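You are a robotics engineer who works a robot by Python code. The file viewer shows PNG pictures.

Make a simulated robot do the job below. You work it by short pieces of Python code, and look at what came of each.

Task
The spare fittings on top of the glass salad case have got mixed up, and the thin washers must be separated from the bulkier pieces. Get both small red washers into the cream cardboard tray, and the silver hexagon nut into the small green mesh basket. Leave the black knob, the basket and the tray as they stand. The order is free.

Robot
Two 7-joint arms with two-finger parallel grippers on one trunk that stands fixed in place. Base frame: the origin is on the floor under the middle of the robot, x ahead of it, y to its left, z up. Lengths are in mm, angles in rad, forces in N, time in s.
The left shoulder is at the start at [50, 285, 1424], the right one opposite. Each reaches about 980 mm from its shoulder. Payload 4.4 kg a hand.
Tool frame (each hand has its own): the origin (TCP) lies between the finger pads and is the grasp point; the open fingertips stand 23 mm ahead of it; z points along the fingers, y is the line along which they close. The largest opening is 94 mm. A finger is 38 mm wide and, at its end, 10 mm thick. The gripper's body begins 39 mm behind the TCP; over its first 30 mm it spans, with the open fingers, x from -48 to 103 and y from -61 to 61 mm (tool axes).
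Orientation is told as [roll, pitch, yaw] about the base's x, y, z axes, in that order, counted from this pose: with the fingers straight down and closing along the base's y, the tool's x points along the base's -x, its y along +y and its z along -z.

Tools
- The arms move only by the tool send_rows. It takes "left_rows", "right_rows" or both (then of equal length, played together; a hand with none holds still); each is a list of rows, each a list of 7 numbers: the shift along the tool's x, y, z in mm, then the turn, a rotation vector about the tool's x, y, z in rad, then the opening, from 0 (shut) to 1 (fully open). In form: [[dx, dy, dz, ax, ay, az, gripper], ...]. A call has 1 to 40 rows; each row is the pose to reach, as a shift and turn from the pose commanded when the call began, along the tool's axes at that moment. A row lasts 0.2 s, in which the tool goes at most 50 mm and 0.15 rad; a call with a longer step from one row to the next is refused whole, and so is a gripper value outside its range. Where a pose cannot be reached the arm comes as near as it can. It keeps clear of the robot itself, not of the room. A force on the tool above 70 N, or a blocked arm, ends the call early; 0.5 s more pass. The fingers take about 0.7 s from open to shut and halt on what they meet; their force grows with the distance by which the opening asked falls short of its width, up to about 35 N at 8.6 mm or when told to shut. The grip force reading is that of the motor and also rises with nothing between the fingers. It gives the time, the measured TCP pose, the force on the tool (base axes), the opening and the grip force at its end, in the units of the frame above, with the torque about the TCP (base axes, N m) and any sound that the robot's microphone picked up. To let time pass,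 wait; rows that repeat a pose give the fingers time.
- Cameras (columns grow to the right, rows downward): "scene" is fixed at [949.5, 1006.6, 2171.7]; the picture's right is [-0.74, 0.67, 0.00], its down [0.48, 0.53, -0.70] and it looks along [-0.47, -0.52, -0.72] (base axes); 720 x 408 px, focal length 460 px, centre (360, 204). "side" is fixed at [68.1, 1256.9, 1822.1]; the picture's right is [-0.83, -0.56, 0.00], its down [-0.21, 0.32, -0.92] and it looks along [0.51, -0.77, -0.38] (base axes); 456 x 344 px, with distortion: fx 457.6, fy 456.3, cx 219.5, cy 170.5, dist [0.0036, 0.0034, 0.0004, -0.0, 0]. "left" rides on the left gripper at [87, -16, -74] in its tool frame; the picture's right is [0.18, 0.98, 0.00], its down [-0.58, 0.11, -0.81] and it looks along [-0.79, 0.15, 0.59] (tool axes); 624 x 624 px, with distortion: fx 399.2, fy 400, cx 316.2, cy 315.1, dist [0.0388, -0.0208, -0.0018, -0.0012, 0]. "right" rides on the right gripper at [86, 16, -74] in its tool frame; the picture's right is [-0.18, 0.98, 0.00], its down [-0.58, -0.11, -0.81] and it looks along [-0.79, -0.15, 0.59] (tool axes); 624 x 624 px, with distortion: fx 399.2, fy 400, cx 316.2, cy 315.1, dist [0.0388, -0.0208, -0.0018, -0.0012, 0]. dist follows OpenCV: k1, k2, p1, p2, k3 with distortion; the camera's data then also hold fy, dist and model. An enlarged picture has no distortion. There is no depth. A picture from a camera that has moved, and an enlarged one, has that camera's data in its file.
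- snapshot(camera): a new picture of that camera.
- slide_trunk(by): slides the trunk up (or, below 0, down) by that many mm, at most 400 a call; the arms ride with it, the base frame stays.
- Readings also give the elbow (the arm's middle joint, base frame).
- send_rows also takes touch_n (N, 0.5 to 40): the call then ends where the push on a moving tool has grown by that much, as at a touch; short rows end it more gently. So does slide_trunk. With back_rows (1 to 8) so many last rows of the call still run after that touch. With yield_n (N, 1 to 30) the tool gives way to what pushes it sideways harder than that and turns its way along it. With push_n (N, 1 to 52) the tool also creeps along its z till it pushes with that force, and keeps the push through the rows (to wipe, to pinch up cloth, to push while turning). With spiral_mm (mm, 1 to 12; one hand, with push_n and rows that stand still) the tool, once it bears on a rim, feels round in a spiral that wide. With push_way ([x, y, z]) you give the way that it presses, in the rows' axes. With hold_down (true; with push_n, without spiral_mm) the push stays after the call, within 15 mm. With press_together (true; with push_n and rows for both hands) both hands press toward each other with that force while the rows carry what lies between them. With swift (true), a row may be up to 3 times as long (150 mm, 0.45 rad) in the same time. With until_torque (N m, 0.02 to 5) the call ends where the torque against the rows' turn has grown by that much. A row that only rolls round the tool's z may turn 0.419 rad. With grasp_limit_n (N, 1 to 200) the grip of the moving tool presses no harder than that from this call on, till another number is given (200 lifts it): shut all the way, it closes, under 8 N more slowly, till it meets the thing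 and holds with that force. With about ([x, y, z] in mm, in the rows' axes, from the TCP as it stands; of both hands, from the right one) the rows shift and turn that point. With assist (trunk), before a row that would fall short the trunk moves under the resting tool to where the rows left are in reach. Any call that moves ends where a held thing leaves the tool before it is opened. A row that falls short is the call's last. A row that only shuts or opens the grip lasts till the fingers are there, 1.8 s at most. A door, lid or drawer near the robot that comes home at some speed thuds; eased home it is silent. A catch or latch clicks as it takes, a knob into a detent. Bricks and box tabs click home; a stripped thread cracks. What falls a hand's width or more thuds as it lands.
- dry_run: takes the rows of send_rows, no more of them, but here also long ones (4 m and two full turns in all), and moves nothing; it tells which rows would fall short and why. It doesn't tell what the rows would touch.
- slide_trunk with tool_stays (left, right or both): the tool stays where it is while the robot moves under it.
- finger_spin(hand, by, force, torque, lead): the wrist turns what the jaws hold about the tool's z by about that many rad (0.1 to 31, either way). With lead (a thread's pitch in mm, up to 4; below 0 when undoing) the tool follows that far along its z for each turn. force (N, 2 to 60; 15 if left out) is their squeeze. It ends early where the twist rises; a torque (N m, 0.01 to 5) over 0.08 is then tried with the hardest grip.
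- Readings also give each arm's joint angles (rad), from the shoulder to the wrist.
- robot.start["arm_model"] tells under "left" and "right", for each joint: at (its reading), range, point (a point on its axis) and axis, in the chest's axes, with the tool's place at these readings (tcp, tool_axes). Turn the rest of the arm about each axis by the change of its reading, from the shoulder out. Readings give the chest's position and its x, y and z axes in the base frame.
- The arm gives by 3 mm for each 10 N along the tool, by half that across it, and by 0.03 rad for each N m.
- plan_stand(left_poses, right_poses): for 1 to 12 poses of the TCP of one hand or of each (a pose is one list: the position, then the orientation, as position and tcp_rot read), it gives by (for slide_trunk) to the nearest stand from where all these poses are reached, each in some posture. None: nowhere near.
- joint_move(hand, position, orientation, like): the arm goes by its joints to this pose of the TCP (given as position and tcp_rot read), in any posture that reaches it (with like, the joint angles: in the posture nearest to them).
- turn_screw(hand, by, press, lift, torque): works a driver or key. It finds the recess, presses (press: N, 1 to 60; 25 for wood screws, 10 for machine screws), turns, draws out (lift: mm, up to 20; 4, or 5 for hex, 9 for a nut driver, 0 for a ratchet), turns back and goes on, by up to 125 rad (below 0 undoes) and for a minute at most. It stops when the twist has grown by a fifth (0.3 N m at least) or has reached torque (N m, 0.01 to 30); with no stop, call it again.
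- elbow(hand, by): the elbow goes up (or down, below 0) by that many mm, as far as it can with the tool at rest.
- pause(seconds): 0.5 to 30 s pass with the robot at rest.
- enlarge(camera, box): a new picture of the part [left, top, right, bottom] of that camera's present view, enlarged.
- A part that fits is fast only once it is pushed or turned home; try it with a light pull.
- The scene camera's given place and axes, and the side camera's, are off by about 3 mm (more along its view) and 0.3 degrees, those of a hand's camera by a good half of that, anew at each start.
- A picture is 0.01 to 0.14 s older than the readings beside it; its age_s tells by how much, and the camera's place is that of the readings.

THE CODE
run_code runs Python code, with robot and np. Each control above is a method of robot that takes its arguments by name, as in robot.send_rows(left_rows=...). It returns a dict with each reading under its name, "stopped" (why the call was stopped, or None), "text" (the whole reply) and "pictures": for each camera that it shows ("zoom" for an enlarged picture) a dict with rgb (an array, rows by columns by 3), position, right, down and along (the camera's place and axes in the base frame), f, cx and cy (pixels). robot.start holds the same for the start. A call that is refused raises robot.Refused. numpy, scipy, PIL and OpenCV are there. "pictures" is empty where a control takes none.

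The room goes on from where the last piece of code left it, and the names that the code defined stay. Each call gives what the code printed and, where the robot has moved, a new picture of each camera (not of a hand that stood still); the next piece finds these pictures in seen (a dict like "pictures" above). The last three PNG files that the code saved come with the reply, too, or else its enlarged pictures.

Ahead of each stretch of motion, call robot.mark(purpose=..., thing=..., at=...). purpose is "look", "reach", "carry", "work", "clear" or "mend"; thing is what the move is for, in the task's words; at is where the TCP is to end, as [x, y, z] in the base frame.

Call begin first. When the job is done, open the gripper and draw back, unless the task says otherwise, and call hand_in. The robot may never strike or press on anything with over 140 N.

Request:
begin()

```text
The code runs in /workdir/runs/start0.
time_s: 0.0
left_position: [252.1, 352.7, 1701.7]
left_tcp_rot: [-0.003, 0.001, -0.001]
left_ft_force: [-0.6, 0.5, 0.3]
left_wrist_torque: [-0.01, -0.01, -0.02]
left_gripper_width: 93.9
left_grasp_force: 0.2
left_joint angles: [0.257, 2.238, 0.691, 1.963, -0.48, 1.981, -2.328]
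left_elbow: [-3.8, 608.0, 1688.9]
right_position: [430.0, 28.9, 1634.0]
right_tcp_rot: [-0.002, -0.001, -0.001]
right_ft_force: [0.2, -0.5, -0.6]
right_wrist_torque: [0.0, -0.05, -0.01]
right_gripper_width: 94.0
right_grasp_force: 0.1
right_joint angles: [2.147, 0.188, -1.318, 1.534, -0.984, 1.904, -1.618]
right_elbow: [396.0, -343.0, 1652.7]
trunk travel left (down, up): [-503.0, 60.0]
chest position: [0.1, -0.9, 1424.0]
chest axes: [[1.0, 0.0, 0.0], [0.0, 1.0, 0.0], [0.0, 0.0, 1.0]]
at 0 s; pictures: scene, right, left, side
```

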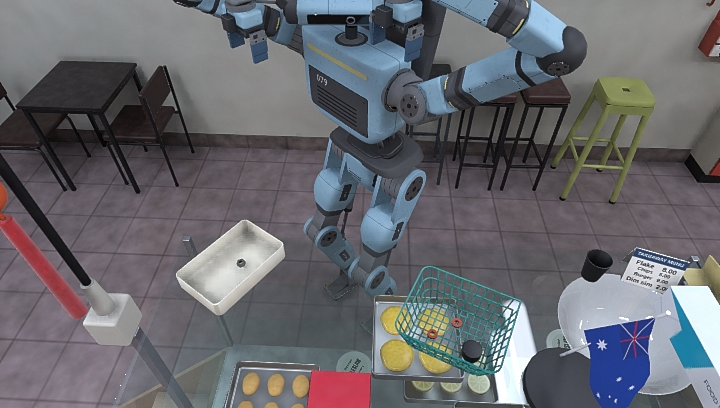

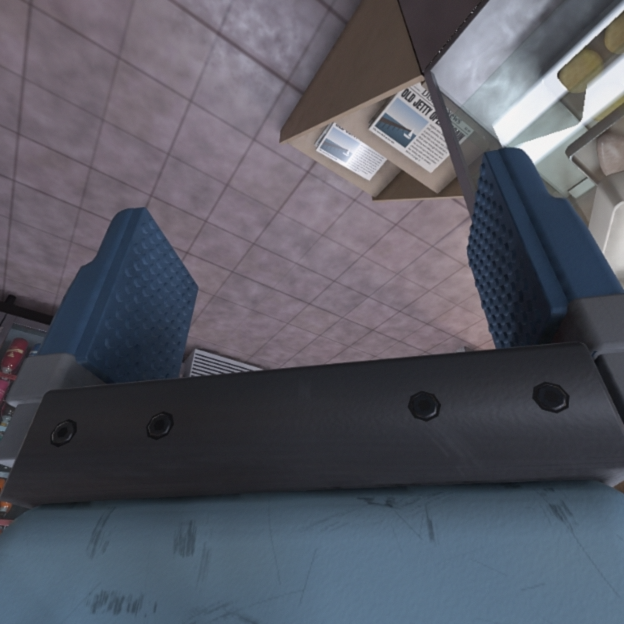

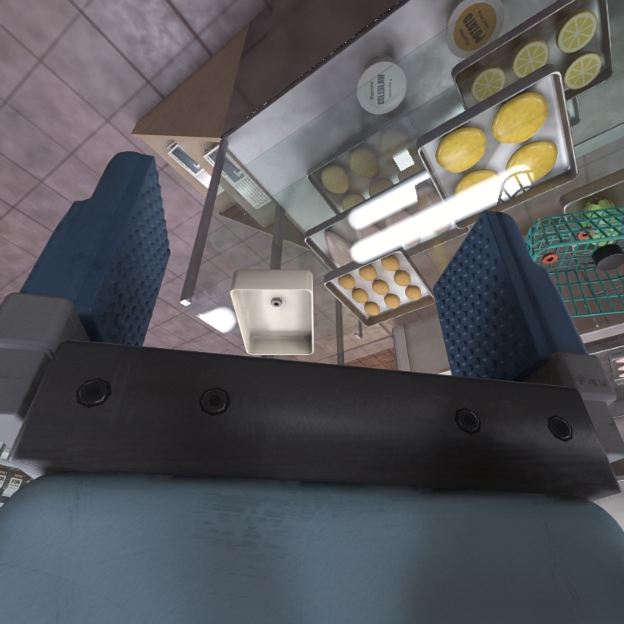

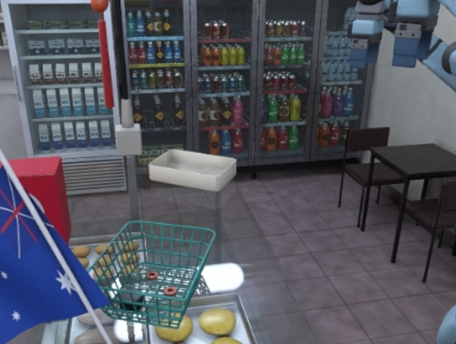

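```python
import numpy as np, json
from PIL import Image
print(robot.start.keys())
print(json.dumps(robot.start['arm_model'],default=str)[:3000])
for k,p in robot.start['pictures'].items():
    print(k,{a:b for a,b in p.items() if a!='rgb'})
z1=robot.enlarge(camera='scene',box=[385,255,535,385])
z2=robot.enlarge(camera='scene',box=[165,205,295,325])
z3=robot.enlarge(camera='side',box=[80,210,225,335])
for z in (z1,z2,z3):
    print({a:b for a,b in z['pictures']['zoom'].items() if a!='rgb'}, z['pictures']['zoom']['rgb'].shape)
```

```text
dict_keys(['stopped', 'text', 'time_s', 'left_position', 'left_tcp_rot', 'left_ft_force', 'left_wrist_torque', 'left_gripper_width', 'left_grasp_force', 'left_joint angles', 'left_elbow', 'right_position', 'right_tcp_rot', 'right_ft_force', 'right_wrist_torque', 'right_gripper_width', 'right_grasp_force', 'right_joint angles', 'right_elbow', 'trunk travel left (down, up)', 'chest position', 'chest axes', 'pictures', 'arm_model'])
{"left": {"at": [0.25656, 2.23734, 0.69185, 1.9635, -0.47979, 1.98008, -2.32862], "range": [[-1.15192, 2.96706], [-0.40143, 2.56563], [-2.56563, 2.56563], [0.03491, 2.51327], [-2.86234, 2.86234], [-2.00713, 2.00713], [-3.00197, 3.00197]], "point": [[50.0, 209.4, 0.0], [50.0, 285.0, 0.0], [30.2, 384.0, 75.4], [-3.5, 607.2, 264.8], [79.0, 533.6, 332.2], [250.6, 352.6, 440.9], [250.6, 352.5, 385.9]], "axis": [[0.0, -1.0, 0.0], [0.9673, 0.0, 0.2537], [0.1569, -0.786, -0.598], [0.7706, 0.4761, -0.4236], [-0.6307, 0.6652, -0.3997], [0.7258, 0.6879, -0.0006], [-0.0008, 0.0017, 1.0]], "slides": [false, false, false, false, false, false, false], "tcp": [250.7, 352.4, 278.9], "tool_axes": [[-1.0, -0.0008, -0.0008], [-0.0008, 1.0, -0.0017], [0.0008, -0.0017, -1.0]]}, "right": {"at": [2.14606, 0.1878, -1.31825, 1.53467, -0.98437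, 1.90346, -1.61862], "range": [[-1.15192, 2.96706], [-0.40143, 2.56563], [-2.56563, 2.56563], [0.03491, 2.51327], [-2.86234, 2.86234], [-2.00713, 2.00713], [-3.00197, 3.00197]], "point": [[50.0, -209.4, 0.0], [50.0, -285.0, 0.0], [153.9, -308.5, 67.3], [396.5, -344.4, 230.6], [418.8, -228.0, 282.9], [431.2, 28.7, 371.9], [431.2, 28.7, 316.9]], "axis": [[0.0, -1.0, 0.0], [0.544, 0.0, -0.8391], [0.8243, -0.1867, 0.5344], [-0.5659, -0.2455, 0.7871], [0.0455, 0.9439, 0.3271], [-0.9988, 0.0482, 0.0], [0.0, 0.0005, -1.0]], "slides": [false, false, false, false, false, false, false], "tcp": [431.2, 28.8, 209.9], "tool_axes": [[-1.0, 0.0003, 0.0], [0.0003, 1.0, 0.0005], [0.0, 0.0005, -1.0]]}}
scene {'position': array([ 949.5, 1006.6, 2171.7]), 'right': array([-0.7393,  0.6734,  0.    ]), 'down': array([ 0.4822,  0.5293, -0.6981]), 'along': array([-0.4701, -0.5161, -0.716 ]), 'f': 459.7, 'cx': 360.0, 'cy': 204.0, 'age_s': 0.038}
right {'position': array([ 345.5,   45. , 1707.4]), 'right': array([1.841e-01, 9.830e-01, 6.000e-04]), 'down': array([ 0.582 , -0.1095,  0.8058]), 'along': array([ 0.7921, -0.148 , -0.5922]), 'f': 399.2, 'cx': 316.2, 'cy': 315.1, 'fy': 400.0, 'dist': array([ 0.0388, -0.0208, -0.0018, -0.0012,  0.    ]), 'model': 'radial', 'age_s': 0.028}
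left {'position': array([ 165.6,  336.3, 1777.2]), 'right': array([-0.1833,  0.9831, -0.0016]), 'down': array([0.5817, 0.1098, 0.806 ]), 'along': array([ 0.7925,  0.1467, -0.592 ]), 'f': 399.2, 'cx': 316.2, 'cy': 315.1, 'fy': 400.0, 'dist': array([ 0.0388, -0.0208, -0.0018, -0.0012,  0.    ]), 'model': 'radial', 'age_s': 0.022}
side {'position': array([  68.1, 1256.9, 1822.1]), 'right': array([-0.8317, -0.5552,  0.    ]), 'down': array([-0.2135,  0.3197, -0.9231]), 'along': array([ 0.5126, -0.7678, -0.3844]), 'f': 457.6, 'cx': 219.5, 'cy': 170.5, 'fy': 456.3, 'dist': array([ 0.0036,  0.0034,  0.0004, -0.    ,  0.    ]), 'model': 'radial', 'age_s': 0.033}
{'position': array([ 949.5, 1006.6, 2171.7]), 'right': array([-0.7393,  0.6734,  0.    ]), 'down': array([ 0.4822,  0.5293, -0.6981]), 'along': array([-0.4701, -0.5161, -0.716 ]), 'f': 1442.9, 'cx': 46.2, 'cy': -160.1, 'age_s': 0.038} (408, 720, 3)
{'position': array([ 949.5, 1006.6, 2171.7]), 'right': array([-0.7393,  0.6734,  0.    ]), 'down': array([ 0.4822,  0.5293, -0.6981]), 'along': array([-0.4701, -0.5161, -0.716 ]), 'f': 1563.1, 'cx': 802.0, 'cy': -3.4, 'age_s': 0.038} (408, 720, 3)
{'position': array([  68.1, 1256.9, 1822.1]), 'right': array([-0.8317, -0.5552,  0.    ]), 'down': array([-0.2135,  0.3197, -0.9231]), 'along': array([ 0.5126, -0.7678, -0.3844]), 'f': 1267.2, 'cx': 413.3, 'cy': -109.7, 'age_s': 0.033} (347, 456, 3)
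at 0 s; pictures: 002_zoom.png, 003_zoom.png, 004_zoom.png
```

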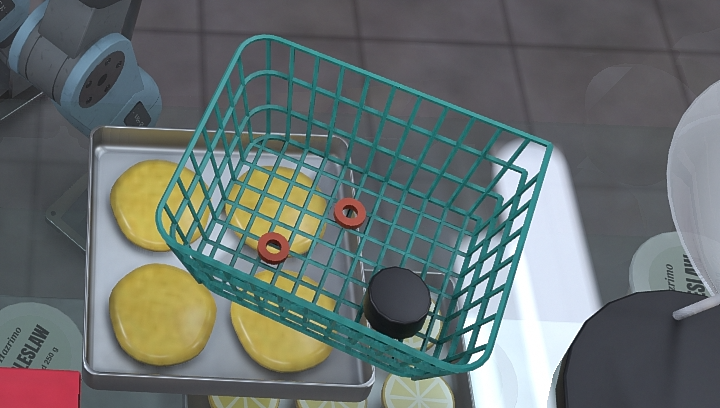

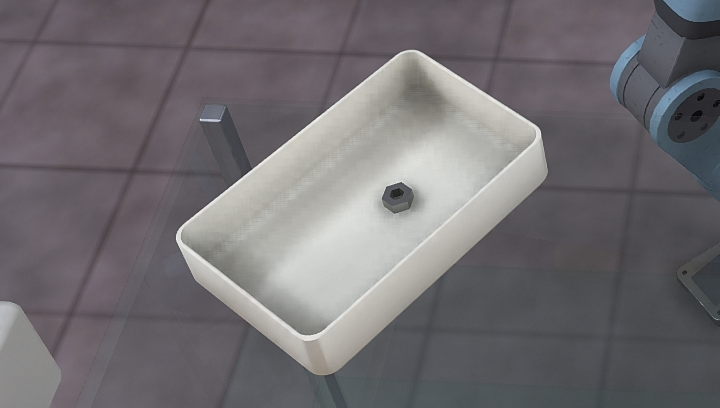

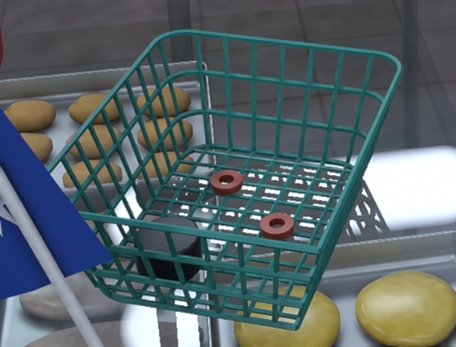

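```python
import cv2
from scipy.spatial.transform import Rotation as Rot
def ray(p,u,v):
    f=p['f']; fy=p.get('fy',f)
    if p.get('dist') is not None:
        K=np.array([[f,0,p['cx']],[0,fy,p['cy']],[0,0,1.]])
        x,y=cv2.undistortPoints(np.array([[[u,v]]],float),K,np.array(p['dist'],float))[0,0]
    else:
        x,y=(u-p['cx'])/f,(v-p['cy'])/fy
    d=np.array(p['along'])+x*np.array(p['right'])+y*np.array(p['down'])
    return np.array(p['position'],float),d/np.linalg.norm(d)
def proj(p,P):
    d=np.array(P,float)-np.array(p['position'])
    c=np.array([d@p['right'],d@p['down'],d@p['along']])
    f=p['f']; fy=p.get('fy',f)
    K=np.array([[f,0,p['cx']],[0,fy,p['cy']],[0,0,1.]])
    dist=np.array(p['dist'],float) if p.get('dist') is not None else np.zeros(5)
    return cv2.projectPoints(c.reshape(1,1,3),np.zeros(3),np.zeros(3),K,dist)[0][0,0]
def tri(*rays):
    A=np.zeros((3,3));b=np.zeros(3)
    for o,d in rays:
        M=np.eye(3)-np.outer(d,d);A+=M;b+=M@o
    P=np.linalg.solve(A,b)
    return P,[round(float(np.linalg.norm(np.cross(P-o,d))),1) for o,d in rays]
def atz(r,z):
    o,d=r; return o+d*(z-o[2])/d[2]
def zoom(cam,box):
    return robot.enlarge(camera=cam,box=box)['pictures']['zoom']
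Z1,Z2,Z3=[z['pictures']['zoom'] for z in (z1,z2,z3)]
print('washer A',tri(ray(Z1,273.5,245),ray(Z3,226,179)))
print('washer B',tri(ray(Z1,350,210.5),ray(Z3,277,222)))
print('knob top',tri(ray(Z1,397,294),ray(Z3,168,235)))
Z4=zoom('side',[140,135,245,205])
Z5=zoom('left',[215,255,330,370])
Z6=zoom('left',[505,200,624,320])
```

```text
washer A (array([ 539.10304699,  767.61040467, 1344.78001911]), [2.1, 2.1])
washer B (array([ 484.39569809,  784.17880406, 1345.00276739]), [2.5, 2.5])
knob top (array([ 515.82421015,  843.00583743, 1359.92373646]), [2.6, 2.6])
at 0 s; pictures: 005_zoom.png, 006_zoom.png, 007_zoom.png
```

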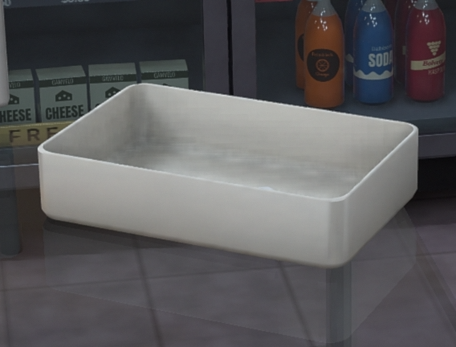

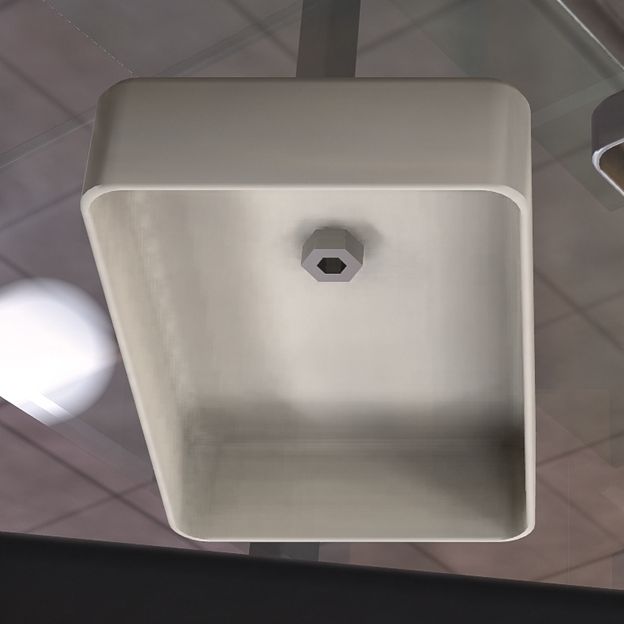

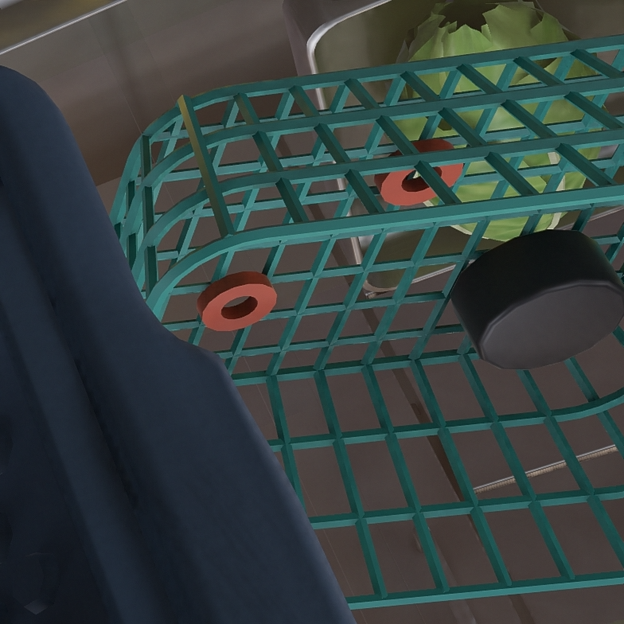

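```python
np.set_printoptions(precision=1,suppress=True)
print('washer A',tri(ray(Z1,273.5,245),ray(Z3,226,179),ray(Z6,239.5,307)))
print('washer A s+l',tri(ray(Z1,273.5,245),ray(Z6,239.5,307)))
print('washer A side+l',tri(ray(Z3,226,179),ray(Z6,239.5,307)))
print('washer B',tri(ray(Z1,350,210.5),ray(Z3,277,222),ray(Z6,422,180)))
print('knob top',tri(ray(Z1,397,294),ray(Z3,168,235),ray(Z6,553,325)))
print('nut top',tri(ray(Z2,397,193),ray(Z5,331.5,265)))
# tray rim corners
for n,a,b,c in [('near-right',(412,50),(414,126),(86,191)),('near-left',(540,130),(340,200),(526,191)),('far-left',(314,339),(40,149),(531,537)),('far-right',(177,237),(137,84),(176,536))]:
    print(n,tri(ray(Z2,*a),ray(Z4,*b),ray(Z5,*c)))
print('tray bottom',tri(ray(Z2,320,375),ray(Z4,44,215)), tri(ray(Z2,547,177),ray(Z4,335,267),ray(Z5,522,86)))
# basket rim corners
for n,a,b in [('near-right',(256,36),(398,59)),('far-right',(160,222),(170,33)),('near-left',(551,145),(313,250))]:
    print(n,tri(ray(Z1,*a),ray(Z3,*b)))
```

```text
washer A (array([ 538.6,  767.8, 1344.6]), [2.1, 2.2, 0.7])
washer A s+l (array([ 539.3,  769.2, 1342.9]), [0.2, 0.2])
washer A side+l (array([ 537.1,  766.6, 1346.1]), [0.5, 0.5])
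washer B (array([ 484.1,  784.4, 1345.1]), [2.5, 2.6, 0.4])
knob top (array([ 515.1,  843.7, 1360.3]), [2.7, 2.7, 1.2])
nut top (array([ 725.1,  367. , 1345.8]), [1.5, 1.5])
near-right (array([ 660.7,  293.1, 1380.9]), [1.4, 3.0, 2.4])
near-left (array([ 636.3,  413.6, 1382. ]), [3.0, 2.3, 3.7])
far-left (array([ 825.8,  450.4, 1381.5]), [2.3, 3.4, 2.9])
far-right (array([ 851.7,  327.2, 1379.5]), [2.0, 3.5, 2.3])
tray bottom (array([ 830.7,  444. , 1337.7]), [1.2, 1.2]) (array([ 639.5,  414.2, 1338.6]), [2.7, 3.6, 2.6])
near-right (array([ 467.5,  679.6, 1411.8]), [2.6, 2.6])
far-right (array([ 611.4,  733.9, 1412.7]), [0.8, 0.8])
near-left (array([ 396.9,  856.9, 1411.8]), [1.5, 1.5])
at 0 s; pictures: none, as the robot has not moved
```

```python
def projN(p,P):
    d=np.array(P,float).reshape(-1,3)-np.array(p['position'])
    c=np.stack([d@p['right'],d@p['down'],d@p['along']],1)
    x=c[:,0]/c[:,2];y=c[:,1]/c[:,2]
    if p.get('dist') is not None:
        k1,k2,p1,p2,k3=p['dist'];r2=x*x+y*y;s=1+k1*r2+k2*r2**2+k3*r2**3
        x,y=x*s+2*p1*x*y+p2*(r2+2*x*x),y*s+p1*(r2+2*y*y)+2*p2*x*y
    return np.stack([p['f']*x+p['cx'],p.get('fy',p['f'])*y+p['cy']],1)
def ortho(p,z,x0,x1,y0,y1,s=3,grid=20):
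    # picture right = +x, picture up = +y
    xs=np.arange(x0,x1,1/s);ys=np.arange(y1,y0,-1/s)
    X,Y=np.meshgrid(xs,ys)
    uv=projN(p,np.stack([X.ravel(),Y.ravel(),np.full(X.size,z)],1)).astype(np.float32)
    im=cv2.remap(np.ascontiguousarray(p['rgb']),uv[:,0].reshape(X.shape),uv[:,1].reshape(X.shape),cv2.INTER_CUBIC)
    ov=im.copy()
    for x in range(int(np.ceil(x0/grid))*grid,int(x1),grid):
        cv2.line(ov,(int((x-x0)*s),0),(int((x-x0)*s),im.shape[0]),(255,255,0),1)
        cv2.putText(im,str(x),(int((x-x0)*s)+2,12),0,0.4,(255,255,255),1);cv2.putText(ov,str(x),(int((x-x0)*s)+2,12),0,0.4,(255,255,255),1)
    for y in range(int(np.ceil(y0/grid))*grid,int(y1),grid):
        cv2.line(ov,(0,int((y1-y)*s)),(im.shape[1],int((y1-y)*s)),(255,255,0),1)
        cv2.putText(im,str(y),(2,int((y1-y)*s)-2),0,0.4,(255,255,255),1);cv2.putText(ov,str(y),(2,int((y1-y)*s)-2),0,0.4,(255,255,255),1)
    return cv2.addWeighted(im,0.75,ov,0.25,0)
a=ortho(Z1,1411,370,650,650,940);b=ortho(Z1,1339,370,650,650,940)
Image.fromarray(np.hstack([a,b])).save('o1.png')
G1=zoom('scene',[190,0,310,68]);G2=zoom('side',[335,0,456,90]);G3=zoom('scene',[350,0,470,68])
Image.fromarray(np.vstack([G1['rgb'],G3['rgb']])).save('g1.png');Image.fromarray(G2['rgb']).resize((912,694),Image.LANCZOS).save('g2.png')
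```

```text
at 0 s; pictures: o1.png, g1.png, g2.png
```

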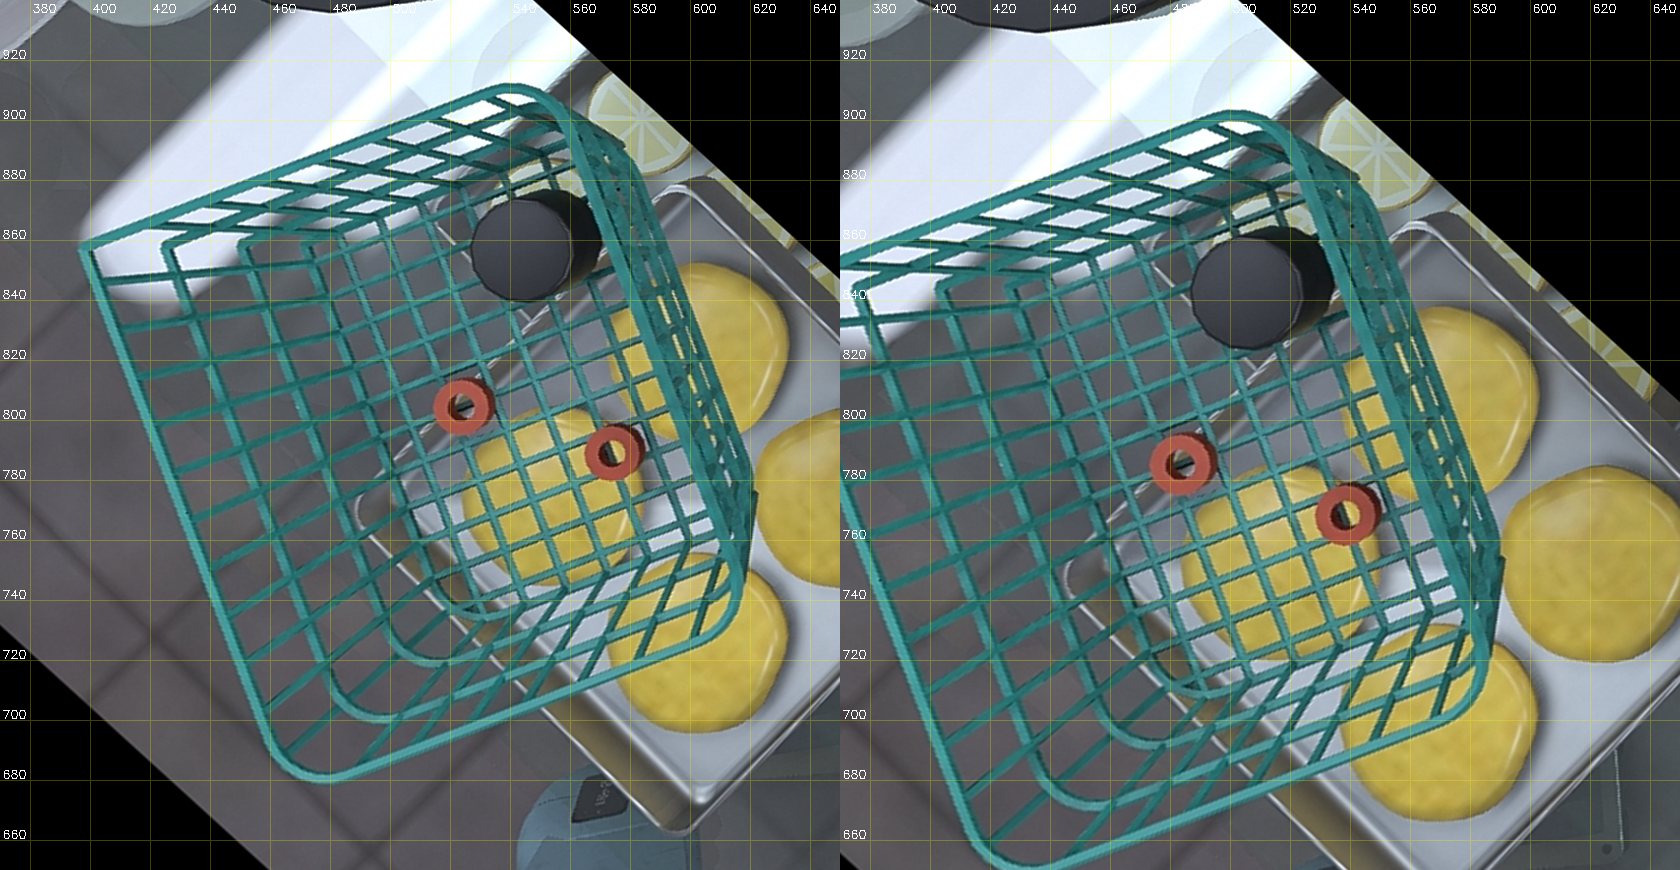

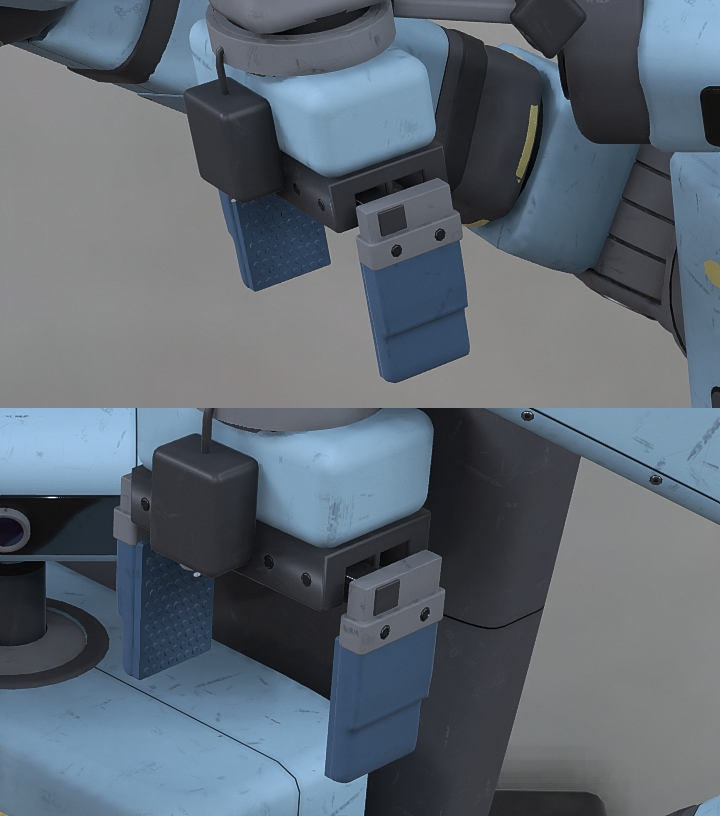

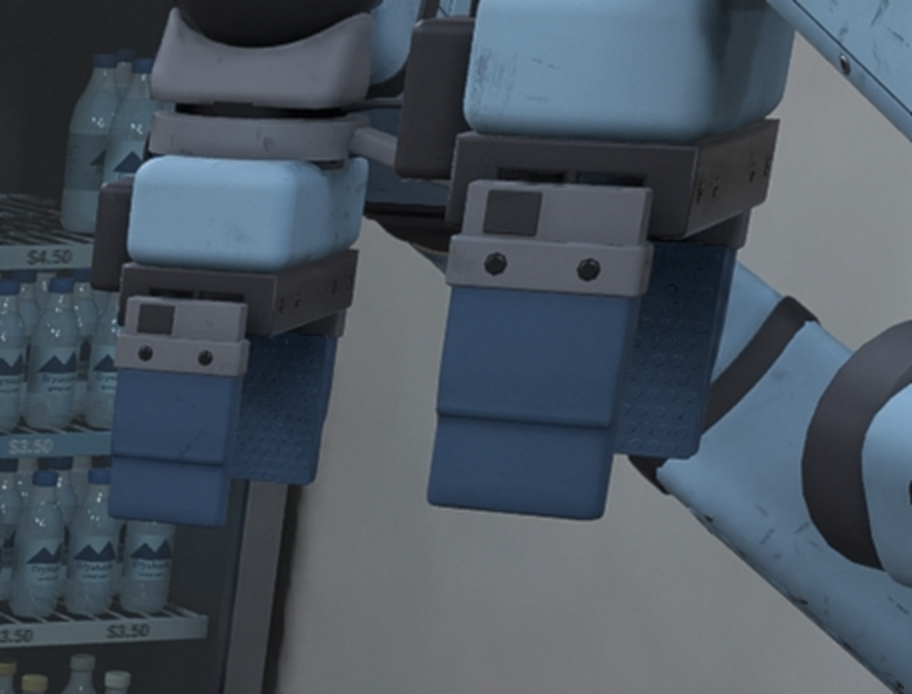

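```python
S0=robot.start['pictures']
print('white block',tri(ray(S0['scene'],110,312),ray(S0['side'],128,130)))
print('red tassel',tri(ray(S0['scene'],80,314),ray(S0['side'],109,107)))
print('red box',tri(ray(S0['scene'],371,373),ray(S0['side'],57,174)),tri(ray(S0['scene'],311,371),ray(S0['side'],61,158)))
for n,px in [('cup base',(590,277)),('menu',(645,292)),('dome edge',(558,315)),('black',(523,380)),('pole a',(560,355)),('pole b',(668,313))]:
    print(n,atz(ray(S0['scene'],*px),1337),atz(ray(S0['scene'],*px),1450),atz(ray(S0['scene'],*px),1700))
R0=np.diag([-1.,1,-1])
def Rof(rpy): return Rot.from_euler('xyz',rpy).as_matrix()@R0
cmd={'p':np.array(robot.start['left_position'],float),'R':Rof(robot.start['left_tcp_rot']),'g':1.0}
def to_rows(poses):
    rows=[]
    for p,R,g in poses:
        d=cmd['R'].T@(np.array(p)-cmd['p']); a=Rot.from_matrix(cmd['R'].T@R).as_rotvec()
        rows.append([float(x) for x in (*d,*a,g)])
    return rows
def fillet(pts,r):
    pts=[np.array(p,float) for p in pts];out=[pts[0]]
    for i in range(1,len(pts)-1):
        a,b,c=pts[i-1],pts[i],pts[i+1];la=np.linalg.norm(a-b);lc=np.linalg.norm(c-b)
        ra=min(r,la*(1 if i==1 else .5));rc=min(r,lc*(1 if i==len(pts)-2 else .5))
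        A=b+(a-b)/la*ra;C=b+(c-b)/lc*rc
        for t in np.linspace(0,1,20): out.append((1-t)**2*A+2*t*(1-t)*b+t*t*C)
    out.append(pts[-1]);return np.array(out)
def plan(pts,R1=None,g1=None,vmax=42,acc=14,r=40,rs=(0,1),gs=(0,1)):
    C=fillet([cmd['p']]+list(pts),r);s=np.r_[0,np.cumsum(np.linalg.norm(np.diff(C,axis=0),axis=1))];L=s[-1]
    R1=cmd['R'] if R1 is None else R1;g1=cmd['g'] if g1 is None else g1
    rv=Rot.from_matrix(cmd['R'].T@R1).as_rotvec()
    for n in range(1,41):
        v=np.array([min(vmax,acc*(i+.6),acc*(n-i-.4)) for i in range(n)])
        if v.sum()>=L: break
    ss=np.cumsum(v)/v.sum()
    sm=lambda x,w:(lambda t:t*t*(3-2*t))(np.clip((x-w[0])/(w[1]-w[0]),0,1))
    return [(np.array([np.interp(x*L,s,C[:,k]) for k in range(3)]),cmd['R']@Rot.from_rotvec(rv*sm(x,rs)).as_matrix(),cmd['g']+(g1-cmd['g'])*sm(x,gs)) for x in ss]
def show(r):
    print({k:r.get(k) for k in ('stopped','time_s','left_position','left_tcp_rot','left_ft_force','left_wrist_torque','left_gripper_width','left_grasp_force','left_elbow','left_joint angles','chest position')})
def go(poses,**kw):
    r=robot.send_rows(left_rows=to_rows(poses),**kw)
    if r['stopped']:
        cmd.update(p=np.array(r['left_position'],float),R=Rof(r['left_tcp_rot']),g=poses[-1][2])
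    else: cmd.update(p=np.array(poses[-1][0],float),R=poses[-1][1],g=poses[-1][2])
    print(r['text']);return r
yawB=np.radians(20.9);RB=Rof([0,0,yawB])
WA=np.array([538.6,767.8,1344.6]);WB=np.array([484.1,784.4,1345.1]);NUT=np.array([725.1,367,1345.8])
P=plan([[WA[0]-12,WA[1]-18,1520],[WA[0],WA[1],1455]],RB,40/94,r=60)
print(len(P));print(robot.dry_run(left_rows=to_rows(P))['text'])
RT=Rof([0,0,np.radians(10.5)])
print(robot.dry_run(left_rows=to_rows([([*WA[:2],1455],RB,.4),([*WA[:2],1363],RB,.4),([*WA[:2],1470],RB,.4),([780,380,1470],RT,.4),([780,380,1363],RT,.4),([725,367,1400],RT,.4),([725,367,1362],RT,.4),([725,367,1470],RT,.4),([*WA[:2],1470],RB,.4),([*WB[:2],1363],RB,.4)]))['text'])
```

```text
white block (array([ 986.8,  358.1, 1422.8]), [2.9, 2.9])
red tassel (array([1022.1,  388.7, 1492.5]), [2.4, 2.4])
red box (array([ 732.9,  792. , 1498.7]), [3.4, 3.4]) (array([ 798.2,  729.6, 1496.6]), [1.6, 1.6])
cup base [ 178.8  910.6 1337. ] [ 283.2  923.6 1450. ] [ 514.   952.3 1700. ]
menu [ 128.1 1009.3 1337. ] [ 239.3 1008.9 1450. ] [ 485.3 1008.1 1700. ]
dome edge [ 315.3  913.9 1337. ] [ 401.1  926.4 1450. ] [ 591.1  954.2 1700. ]
black [ 484.6  943.2 1337. ] [ 547.6  951.8 1450. ] [ 686.8  970.8 1700. ]
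pole a [ 390.3  963.1 1337. ] [ 466.  969. 1450.] [ 633.5  982.  1700. ]
pole b [ 143.6 1064.  1337. ] [ 252.7 1056.2 1450. ] [ 494.1 1039.  1700. ]
17
every row is in reach
left hand would fall short: row 4, 5 (row 4: joint 1, 2 at its end (1 is at the shoulder); short by 25.0 mm and 0.017 rad; another posture of the arm reaches the last pose; with assist the robot looks for a place from which the rows are in reach)
at 0 s; pictures: scene, side
```

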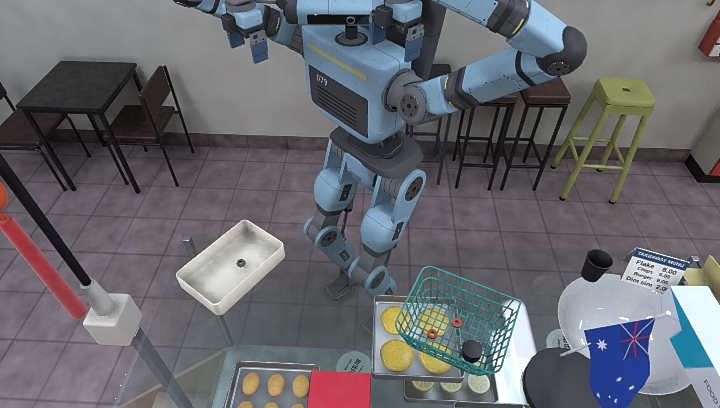

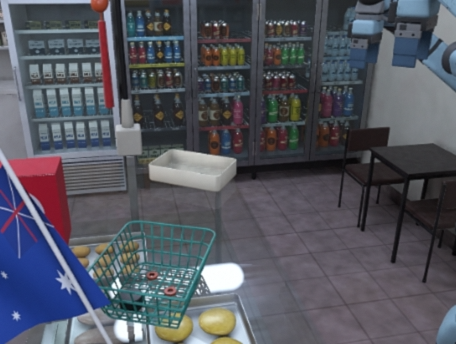

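```python
o,d1=ray(S0['side'],0,155);_,d2=ray(S0['side'],110,340);n=np.cross(d1,d2)
for px in [(560,355),(668,313)]:
    o2,d=ray(S0['scene'],*px);print('pole',o2+d*((o-o2)@n)/(d@n))
for xy in [(690,360),(725,367),(760,380),(770,400),(780,380)]:
  for yw in (10.5,20.9):
    RT=Rof([0,0,np.radians(yw)])
    print(xy,yw,robot.dry_run(left_rows=to_rows([([WA[0]-12,WA[1]-18,1520],RB,.4),([*WA[:2],1363],RB,.4),([*WA[:2],1460],RB,.4),([*xy,1440],RT,.4),([*xy,1361],RT,.4)]))['text'])
AM=robot.start['arm_model']['left']
def fk(q,chest=(0,0,1424)):
    T=np.eye(4);pts=[]
    for i in range(7):
        p=np.array(AM['point'][i]);a=np.array(AM['axis'][i]);a=a/np.linalg.norm(a)
        pts.append(T[:3,:3]@p+T[:3,3]+chest)
        R=Rot.from_rotvec(a*(q[i]-AM['at'][i])).as_matrix();M=np.eye(4);M[:3,:3]=R;M[:3,3]=p-R@p;T=T@M
    return T[:3,:3]@AM['tcp']+T[:3,3]+chest,T[:3,:3]@np.array(AM['tool_axes']).T,np.array(pts)
from scipy.optimize import least_squares
lo,hi=np.array(AM['range']).T
def ik(p,R,q0):
    f=lambda q:np.r_[fk(q)[0]-p,300*Rot.from_matrix(fk(q)[1]@R.T).as_rotvec(),2*(q-q0)]
    return least_squares(f,np.clip(q0,lo+1e-4,hi-1e-4),bounds=(lo,hi)).x
q=np.array(AM['at'])
for p,R,g in P: q=ik(p,R,q)
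print(np.round(q,2).tolist(),fk(q)[2][3])
for t in np.linspace(0,1,8):
    q=ik(np.array([*WA[:2],1455])*(1-t)+t*np.array([780,380,1440]),RB,q);print(np.round(q,2).tolist(),fk(q)[2][3])
```

```text
pole [-6306.8   442.2 -8658.7]
pole [-368.3 1100.4  806.8]
(690, 360) 10.5 every row is in reach
(690, 360) 20.9 every row is in reach
(725, 367) 10.5 every row is in reach
(725, 367) 20.9 every row is in reach
(760, 380) 10.5 every row is in reach
(760, 380) 20.9 every row is in reach
(770, 400) 10.5 every row is in reach
(770, 400) 20.9 every row is in reach
(780, 380) 10.5 left hand would fall short: row 4, 5 (row 4: joint 1, 2 at its end (1 is at the shoulder); short by 20.0 mm and 0.0 rad; another posture of the arm reaches the last pose; with assist the robot looks for a place from which the rows are in reach)
(780, 380) 20.9 left hand would fall short: row 4, 5 (row 4: joint 1, 2 at its end (1 is at the shoulder); short by 20.0 mm and 0.0 rad; another posture of the arm reaches the last pose; with assist the robot looks for a place from which the rows are in reach)
[-0.49, 2.01, 0.43, 1.13, -1.17, 1.64, -3.0] [ 154.3  660.9 1581. ]
[-0.49, 2.01, 0.43, 1.13, -1.18, 1.64, -3.0] [ 154.3  660.9 1580.9]
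[-0.56, 2.08, 0.46, 1.19, -1.11, 1.59, -2.9] [ 178.5  646.3 1596.5]
[-0.63, 2.17, 0.51, 1.21, -1.06, 1.55, -2.81] [ 208.3  626.6 1611.2]
[-0.7, 2.26, 0.55, 1.21, -1.0, 1.51, -2.73] [ 241.8  601.7 1623.2]
[-0.78, 2.36, 0.6, 1.18, -0.94, 1.48, -2.67] [ 277.5  571.6 1631.1]
[-0.85, 2.47, 0.64, 1.12, -0.9, 1.47, -2.62] [ 314.1  536.2 1633.7]
[-0.95, 2.57, 0.75, 1.03, -0.91, 1.5, -2.57] [ 351.1  502.3 1621.3]
[-1.15, 2.57, 1.18, 0.97, -1.2, 1.62, -2.44] [ 384.1  498.2 1564.3]
at 0 s; pictures: scene, side
```

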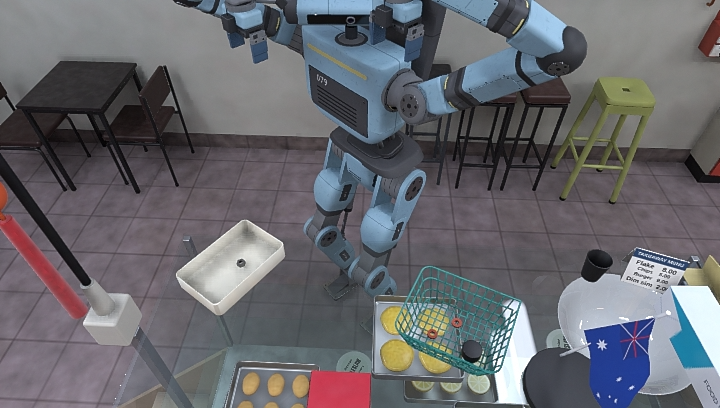

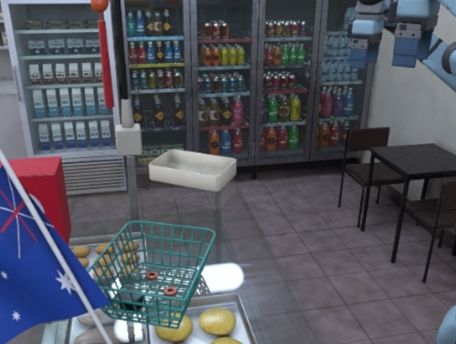

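```python
robot.mark(purpose='reach',thing='first small red washer',at=[538.6,767.8,1363.5])
r=go(P)
H1=robot.snapshot(camera='left')['pictures']['left']
u,v=proj(H1,WA);print(u,v,proj(H1,WB))
```

```text
time_s: 4.0
left_position: [536.3, 767.4, 1456.3]
left_tcp_rot: [0.0, -0.003, 0.365]
left_ft_force: [-0.7, -0.3, 0.3]
left_wrist_torque: [0.03, 0.01, 0.0]
left_gripper_width: 41.9
left_grasp_force: 0.1
left_joint angles: [-0.456, 2.037, 0.36, 1.14, -1.138, 1.618, -3.011]
left_elbow: [151.6, 655.9, 1587.5]
right_position: [430.0, 28.7, 1634.1]
right_tcp_rot: [-0.002, -0.001, -0.001]
right_ft_force: [0.5, 0.6, -1.2]
right_wrist_torque: [0.0, 0.0, 0.0]
right_gripper_width: 94.0
right_grasp_force: 0.0
right_joint angles: [2.147, 0.188, -1.318, 1.534, -0.984, 1.904, -1.62]
right_elbow: [396.0, -343.0, 1652.7]
left joints allow a turn about the tool's z of: [0.0, -6.283]
trunk travel left (down, up): [-503.0, 60.0]
chest position: [0.1, -1.1, 1423.9]
chest axes: [[1.0, 0.0, 0.0], [0.0, 1.0, 0.0002], [0.0, -0.0002, 1.0]]
316.3311441307415 98.88033625402164 [431.   -6.9]
at 4 s; pictures: scene, left, side
```

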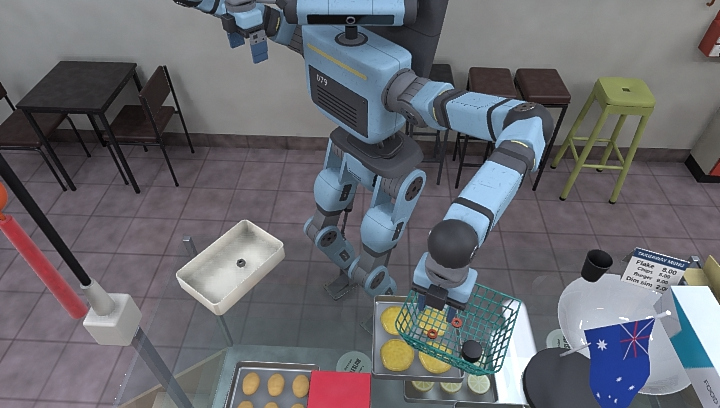

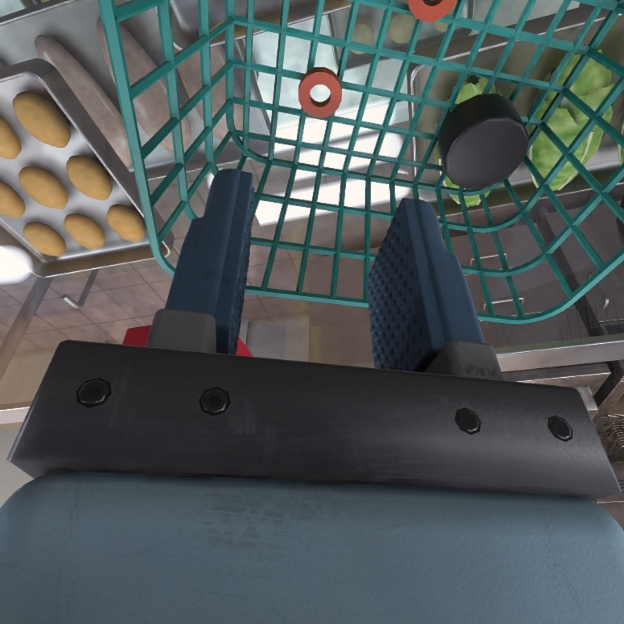

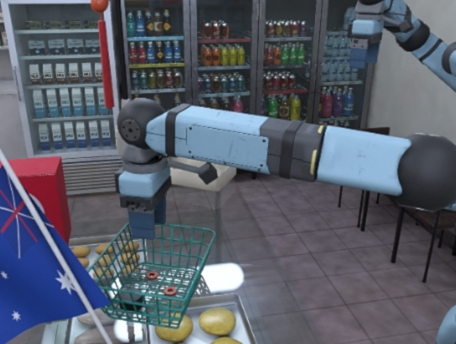

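```python
A1=zoom('left',[265,40,375,150])
A2=zoom('side',[85,130,235,330])
A3=zoom('left',[180,130,480,430])
print({k:v for k,v in A1.items() if k!='rgb'})
```

```text
{'position': array([ 462. ,  720.9, 1530. ]), 'right': array([-0.5,  0.9,  0. ]), 'down': array([0.5, 0.3, 0.8]), 'along': array([ 0.7,  0.4, -0.6]), 'f': 2282.5, 'cx': 289.8, 'cy': 1550.7, 'age_s': 0.024}
at 4 s; pictures: 028_zoom.png, 029_zoom.png, 030_zoom.png
```

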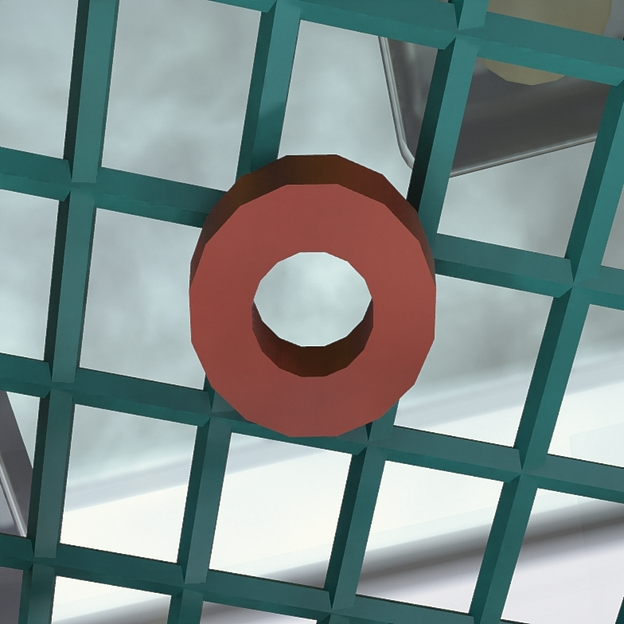

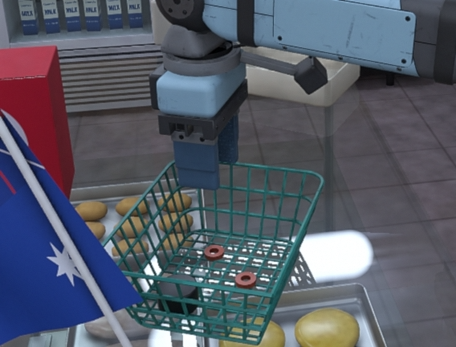

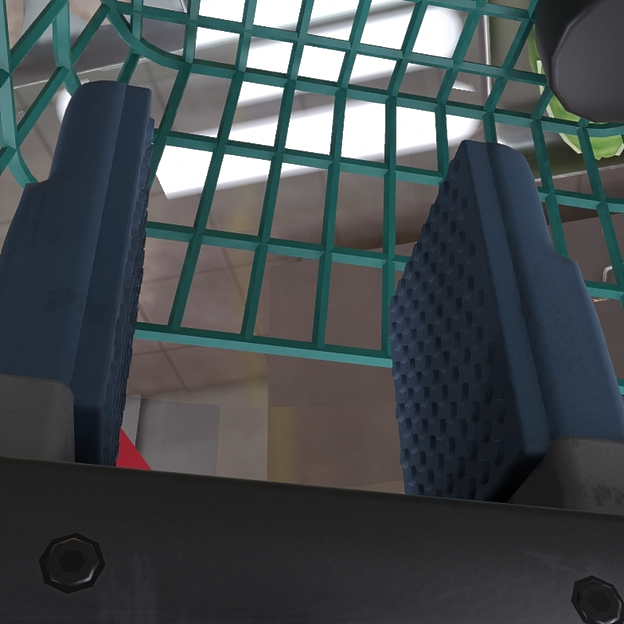

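```python
rA=ray(A1,313,313)
print(tri(rA,ray(Z1,273.5,245)),tri(rA,ray(Z3,226,179)),tri(rA,ray(Z6,239.5,307)))
for z in (1342,1344,1346):
    print(z,atz(rA,z),np.linalg.norm(atz(ray(A1,190,305),z)-atz(ray(A1,436,315),z)))
e=atz(ray(A1,320,184),1344)
for t in (4,5,6): print(t,proj(A1,e-[0,0,t]))
pm=np.array(r['left_position']);Rm=Rof(r['left_tcp_rot'])
for sy in (-1,1):
    for x in (19,-19): print(sy,x,proj(A3,pm+Rm@[x,sy*20.95,23]))
print(Rm.T@(np.array(A1['position'])-pm))
```

```text
(array([ 538.2,  769. , 1340.9]), [0.6, 0.6]) (array([ 535.7,  768. , 1347.6]), [0.5, 0.5]) (array([ 537.2,  768.2, 1344.4]), [0.7, 0.7])
1342 [ 537.5  769.2 1342. ] 19.733649003302403
1344 [ 536.7  768.7 1344. ] 19.5237165670971
1346 [ 535.9  768.1 1346. ] 19.313784130891683
4 [319.7 160.1]
5 [319.6 154.3]
6 [319.5 148.5]
-1 19 [159.9  80.2]
-1 -19 [145.2 277.5]
1 19 [463.4 128.6]
1 -19 [386.7 307.5]
[ 85.8 -16.9 -74. ]
at 4 s; pictures: none, as the robot has not moved
```

```python
yr=(Rm.T@(atz(ray(H1,131,130),1410)-pm));xr=(Rm.T@(atz(ray(H1,310,298),1410)-pm));print(yr,xr)
assert yr[1]<-57 and xr[0]<-58
r=go(plan([[537.7,768.9,1369]],None,33/94,vmax=24,acc=8,gs=(0,.6)))
if not r['stopped']:
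    r=go([(np.array([537.7,768.9,z]),RB,33/94) for z in np.arange(1368,1355,-1.)],touch_n=2.5)
```

```text
[  9.  -60.9  46.3] [-62.7   7.6  46.5]
time_s: 5.8
left_position: [535.0, 770.2, 1371.7]
left_tcp_rot: [-0.002, -0.002, 0.365]
left_ft_force: [1.9, 1.1, 3.0]
left_wrist_torque: [-0.15, 0.03, 0.05]
left_gripper_width: 32.2
left_grasp_force: 0.1
left_joint angles: [-0.515, 1.965, 0.321, 1.22, -1.169, 1.484, -2.983]
left_elbow: [148.9, 671.6, 1559.1]
right_position: [429.7, 28.5, 1634.1]
right_tcp_rot: [-0.002, -0.001, -0.001]
right_ft_force: [0.5, -0.6, -0.6]
right_wrist_torque: [0.01, -0.02, -0.01]
right_gripper_width: 94.0
right_grasp_force: 0.1
right_joint angles: [2.147, 0.188, -1.318, 1.534, -0.984, 1.904, -1.618]
right_elbow: [396.0, -343.0, 1652.7]
left joints allow a turn about the tool's z of: [0.0, -6.283]
trunk travel left (down, up): [-503.0, 60.0]
chest position: [-0.1, -1.2, 1424.0]
chest axes: [[1.0, 0.0, 0.0002], [0.0, 1.0, 0.0003], [-0.0002, -0.0003, 1.0]]
time_s: 6.8
left_position: [534.8, 770.1, 1371.5]
left_tcp_rot: [-0.003, 0.0, 0.364]
left_ft_force: [-0.2, 0.4, 0.2]
left_wrist_torque: [-0.04, 0.0, 0.02]
left_gripper_width: 32.2
left_grasp_force: 0.1
left_joint angles: [-0.513, 1.965, 0.321, 1.22, -1.168, 1.485, -2.983]
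left_elbow: [145.6, 669.2, 1558.4]
right_position: [429.9, 28.8, 1634.1]
right_tcp_rot: [-0.002, -0.001, -0.001]
right_ft_force: [0.2, 0.7, -0.1]
right_wrist_torque: [-0.01, 0.02, 0.02]
right_gripper_width: 94.0
right_grasp_force: 0.0
right_joint angles: [2.147, 0.188, -1.318, 1.534, -0.984, 1.904, -1.618]
right_elbow: [396.0, -343.0, 1652.7]
left joints allow a turn about the tool's z of: [0.0, -6.283]
trunk travel left (down, up): [-503.0, 61.0]
chest position: [0.0, -0.9, 1423.9]
chest axes: [[1.0, 0.0, 0.0001], [0.0, 1.0, 0.0], [-0.0001, 0.0, 1.0]]
stopped in row 3 (left hand): the force on the tool changed by as much as was asked; the commanded pose now lies on the row's line, as far along as the tool got
at 7 s; pictures: scene, left, side
```

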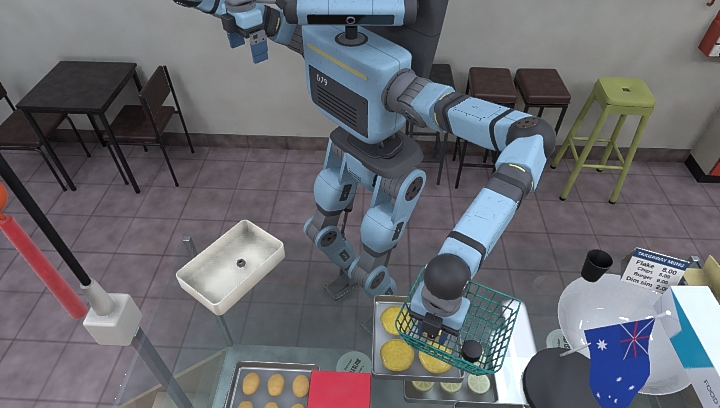

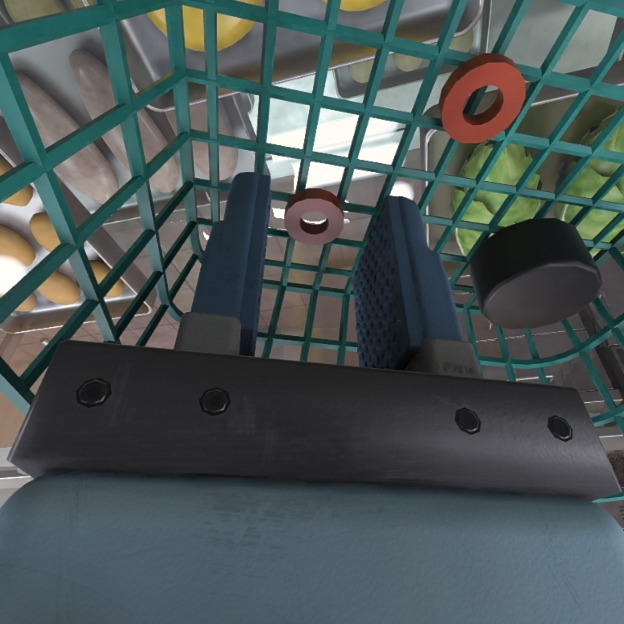

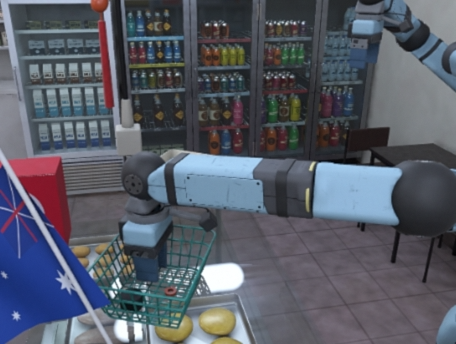

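```python
H2=robot.snapshot(camera='left')['pictures']['left']
pm=np.array(r['left_position']);Rm=Rof(r['left_tcp_rot'])
B1=zoom('left',[255,160,375,280])
B2=zoom('side',[85,190,235,330])
B3=zoom('scene',[385,275,505,365])
def tool_hit(p,px,axis,val):
    o,d=ray(p,*px);o=Rm.T@(o-pm);d=Rm.T@d;return o+d*(val-o[axis])/d[axis]
print('rail',tool_hit(H2,(62,342),2,-39),tool_hit(H2,(585,388),2,-39))
print('washer',tri(rA,ray(H2,314,221)))
print('knob',tri(ray(H1,486,154),ray(H2,541,295)))
```

```text
rail [ 23.5 -46.9 -39. ] [ 24.7  45.7 -39. ]
washer (array([ 537.3,  768.8, 1342.7]), [0.2, 0.2])
knob (array([ 513.8,  846.1, 1356.9]), [0.2, 0.2])
at 7 s; pictures: 035_zoom.png, 036_zoom.png, 037_zoom.png
```

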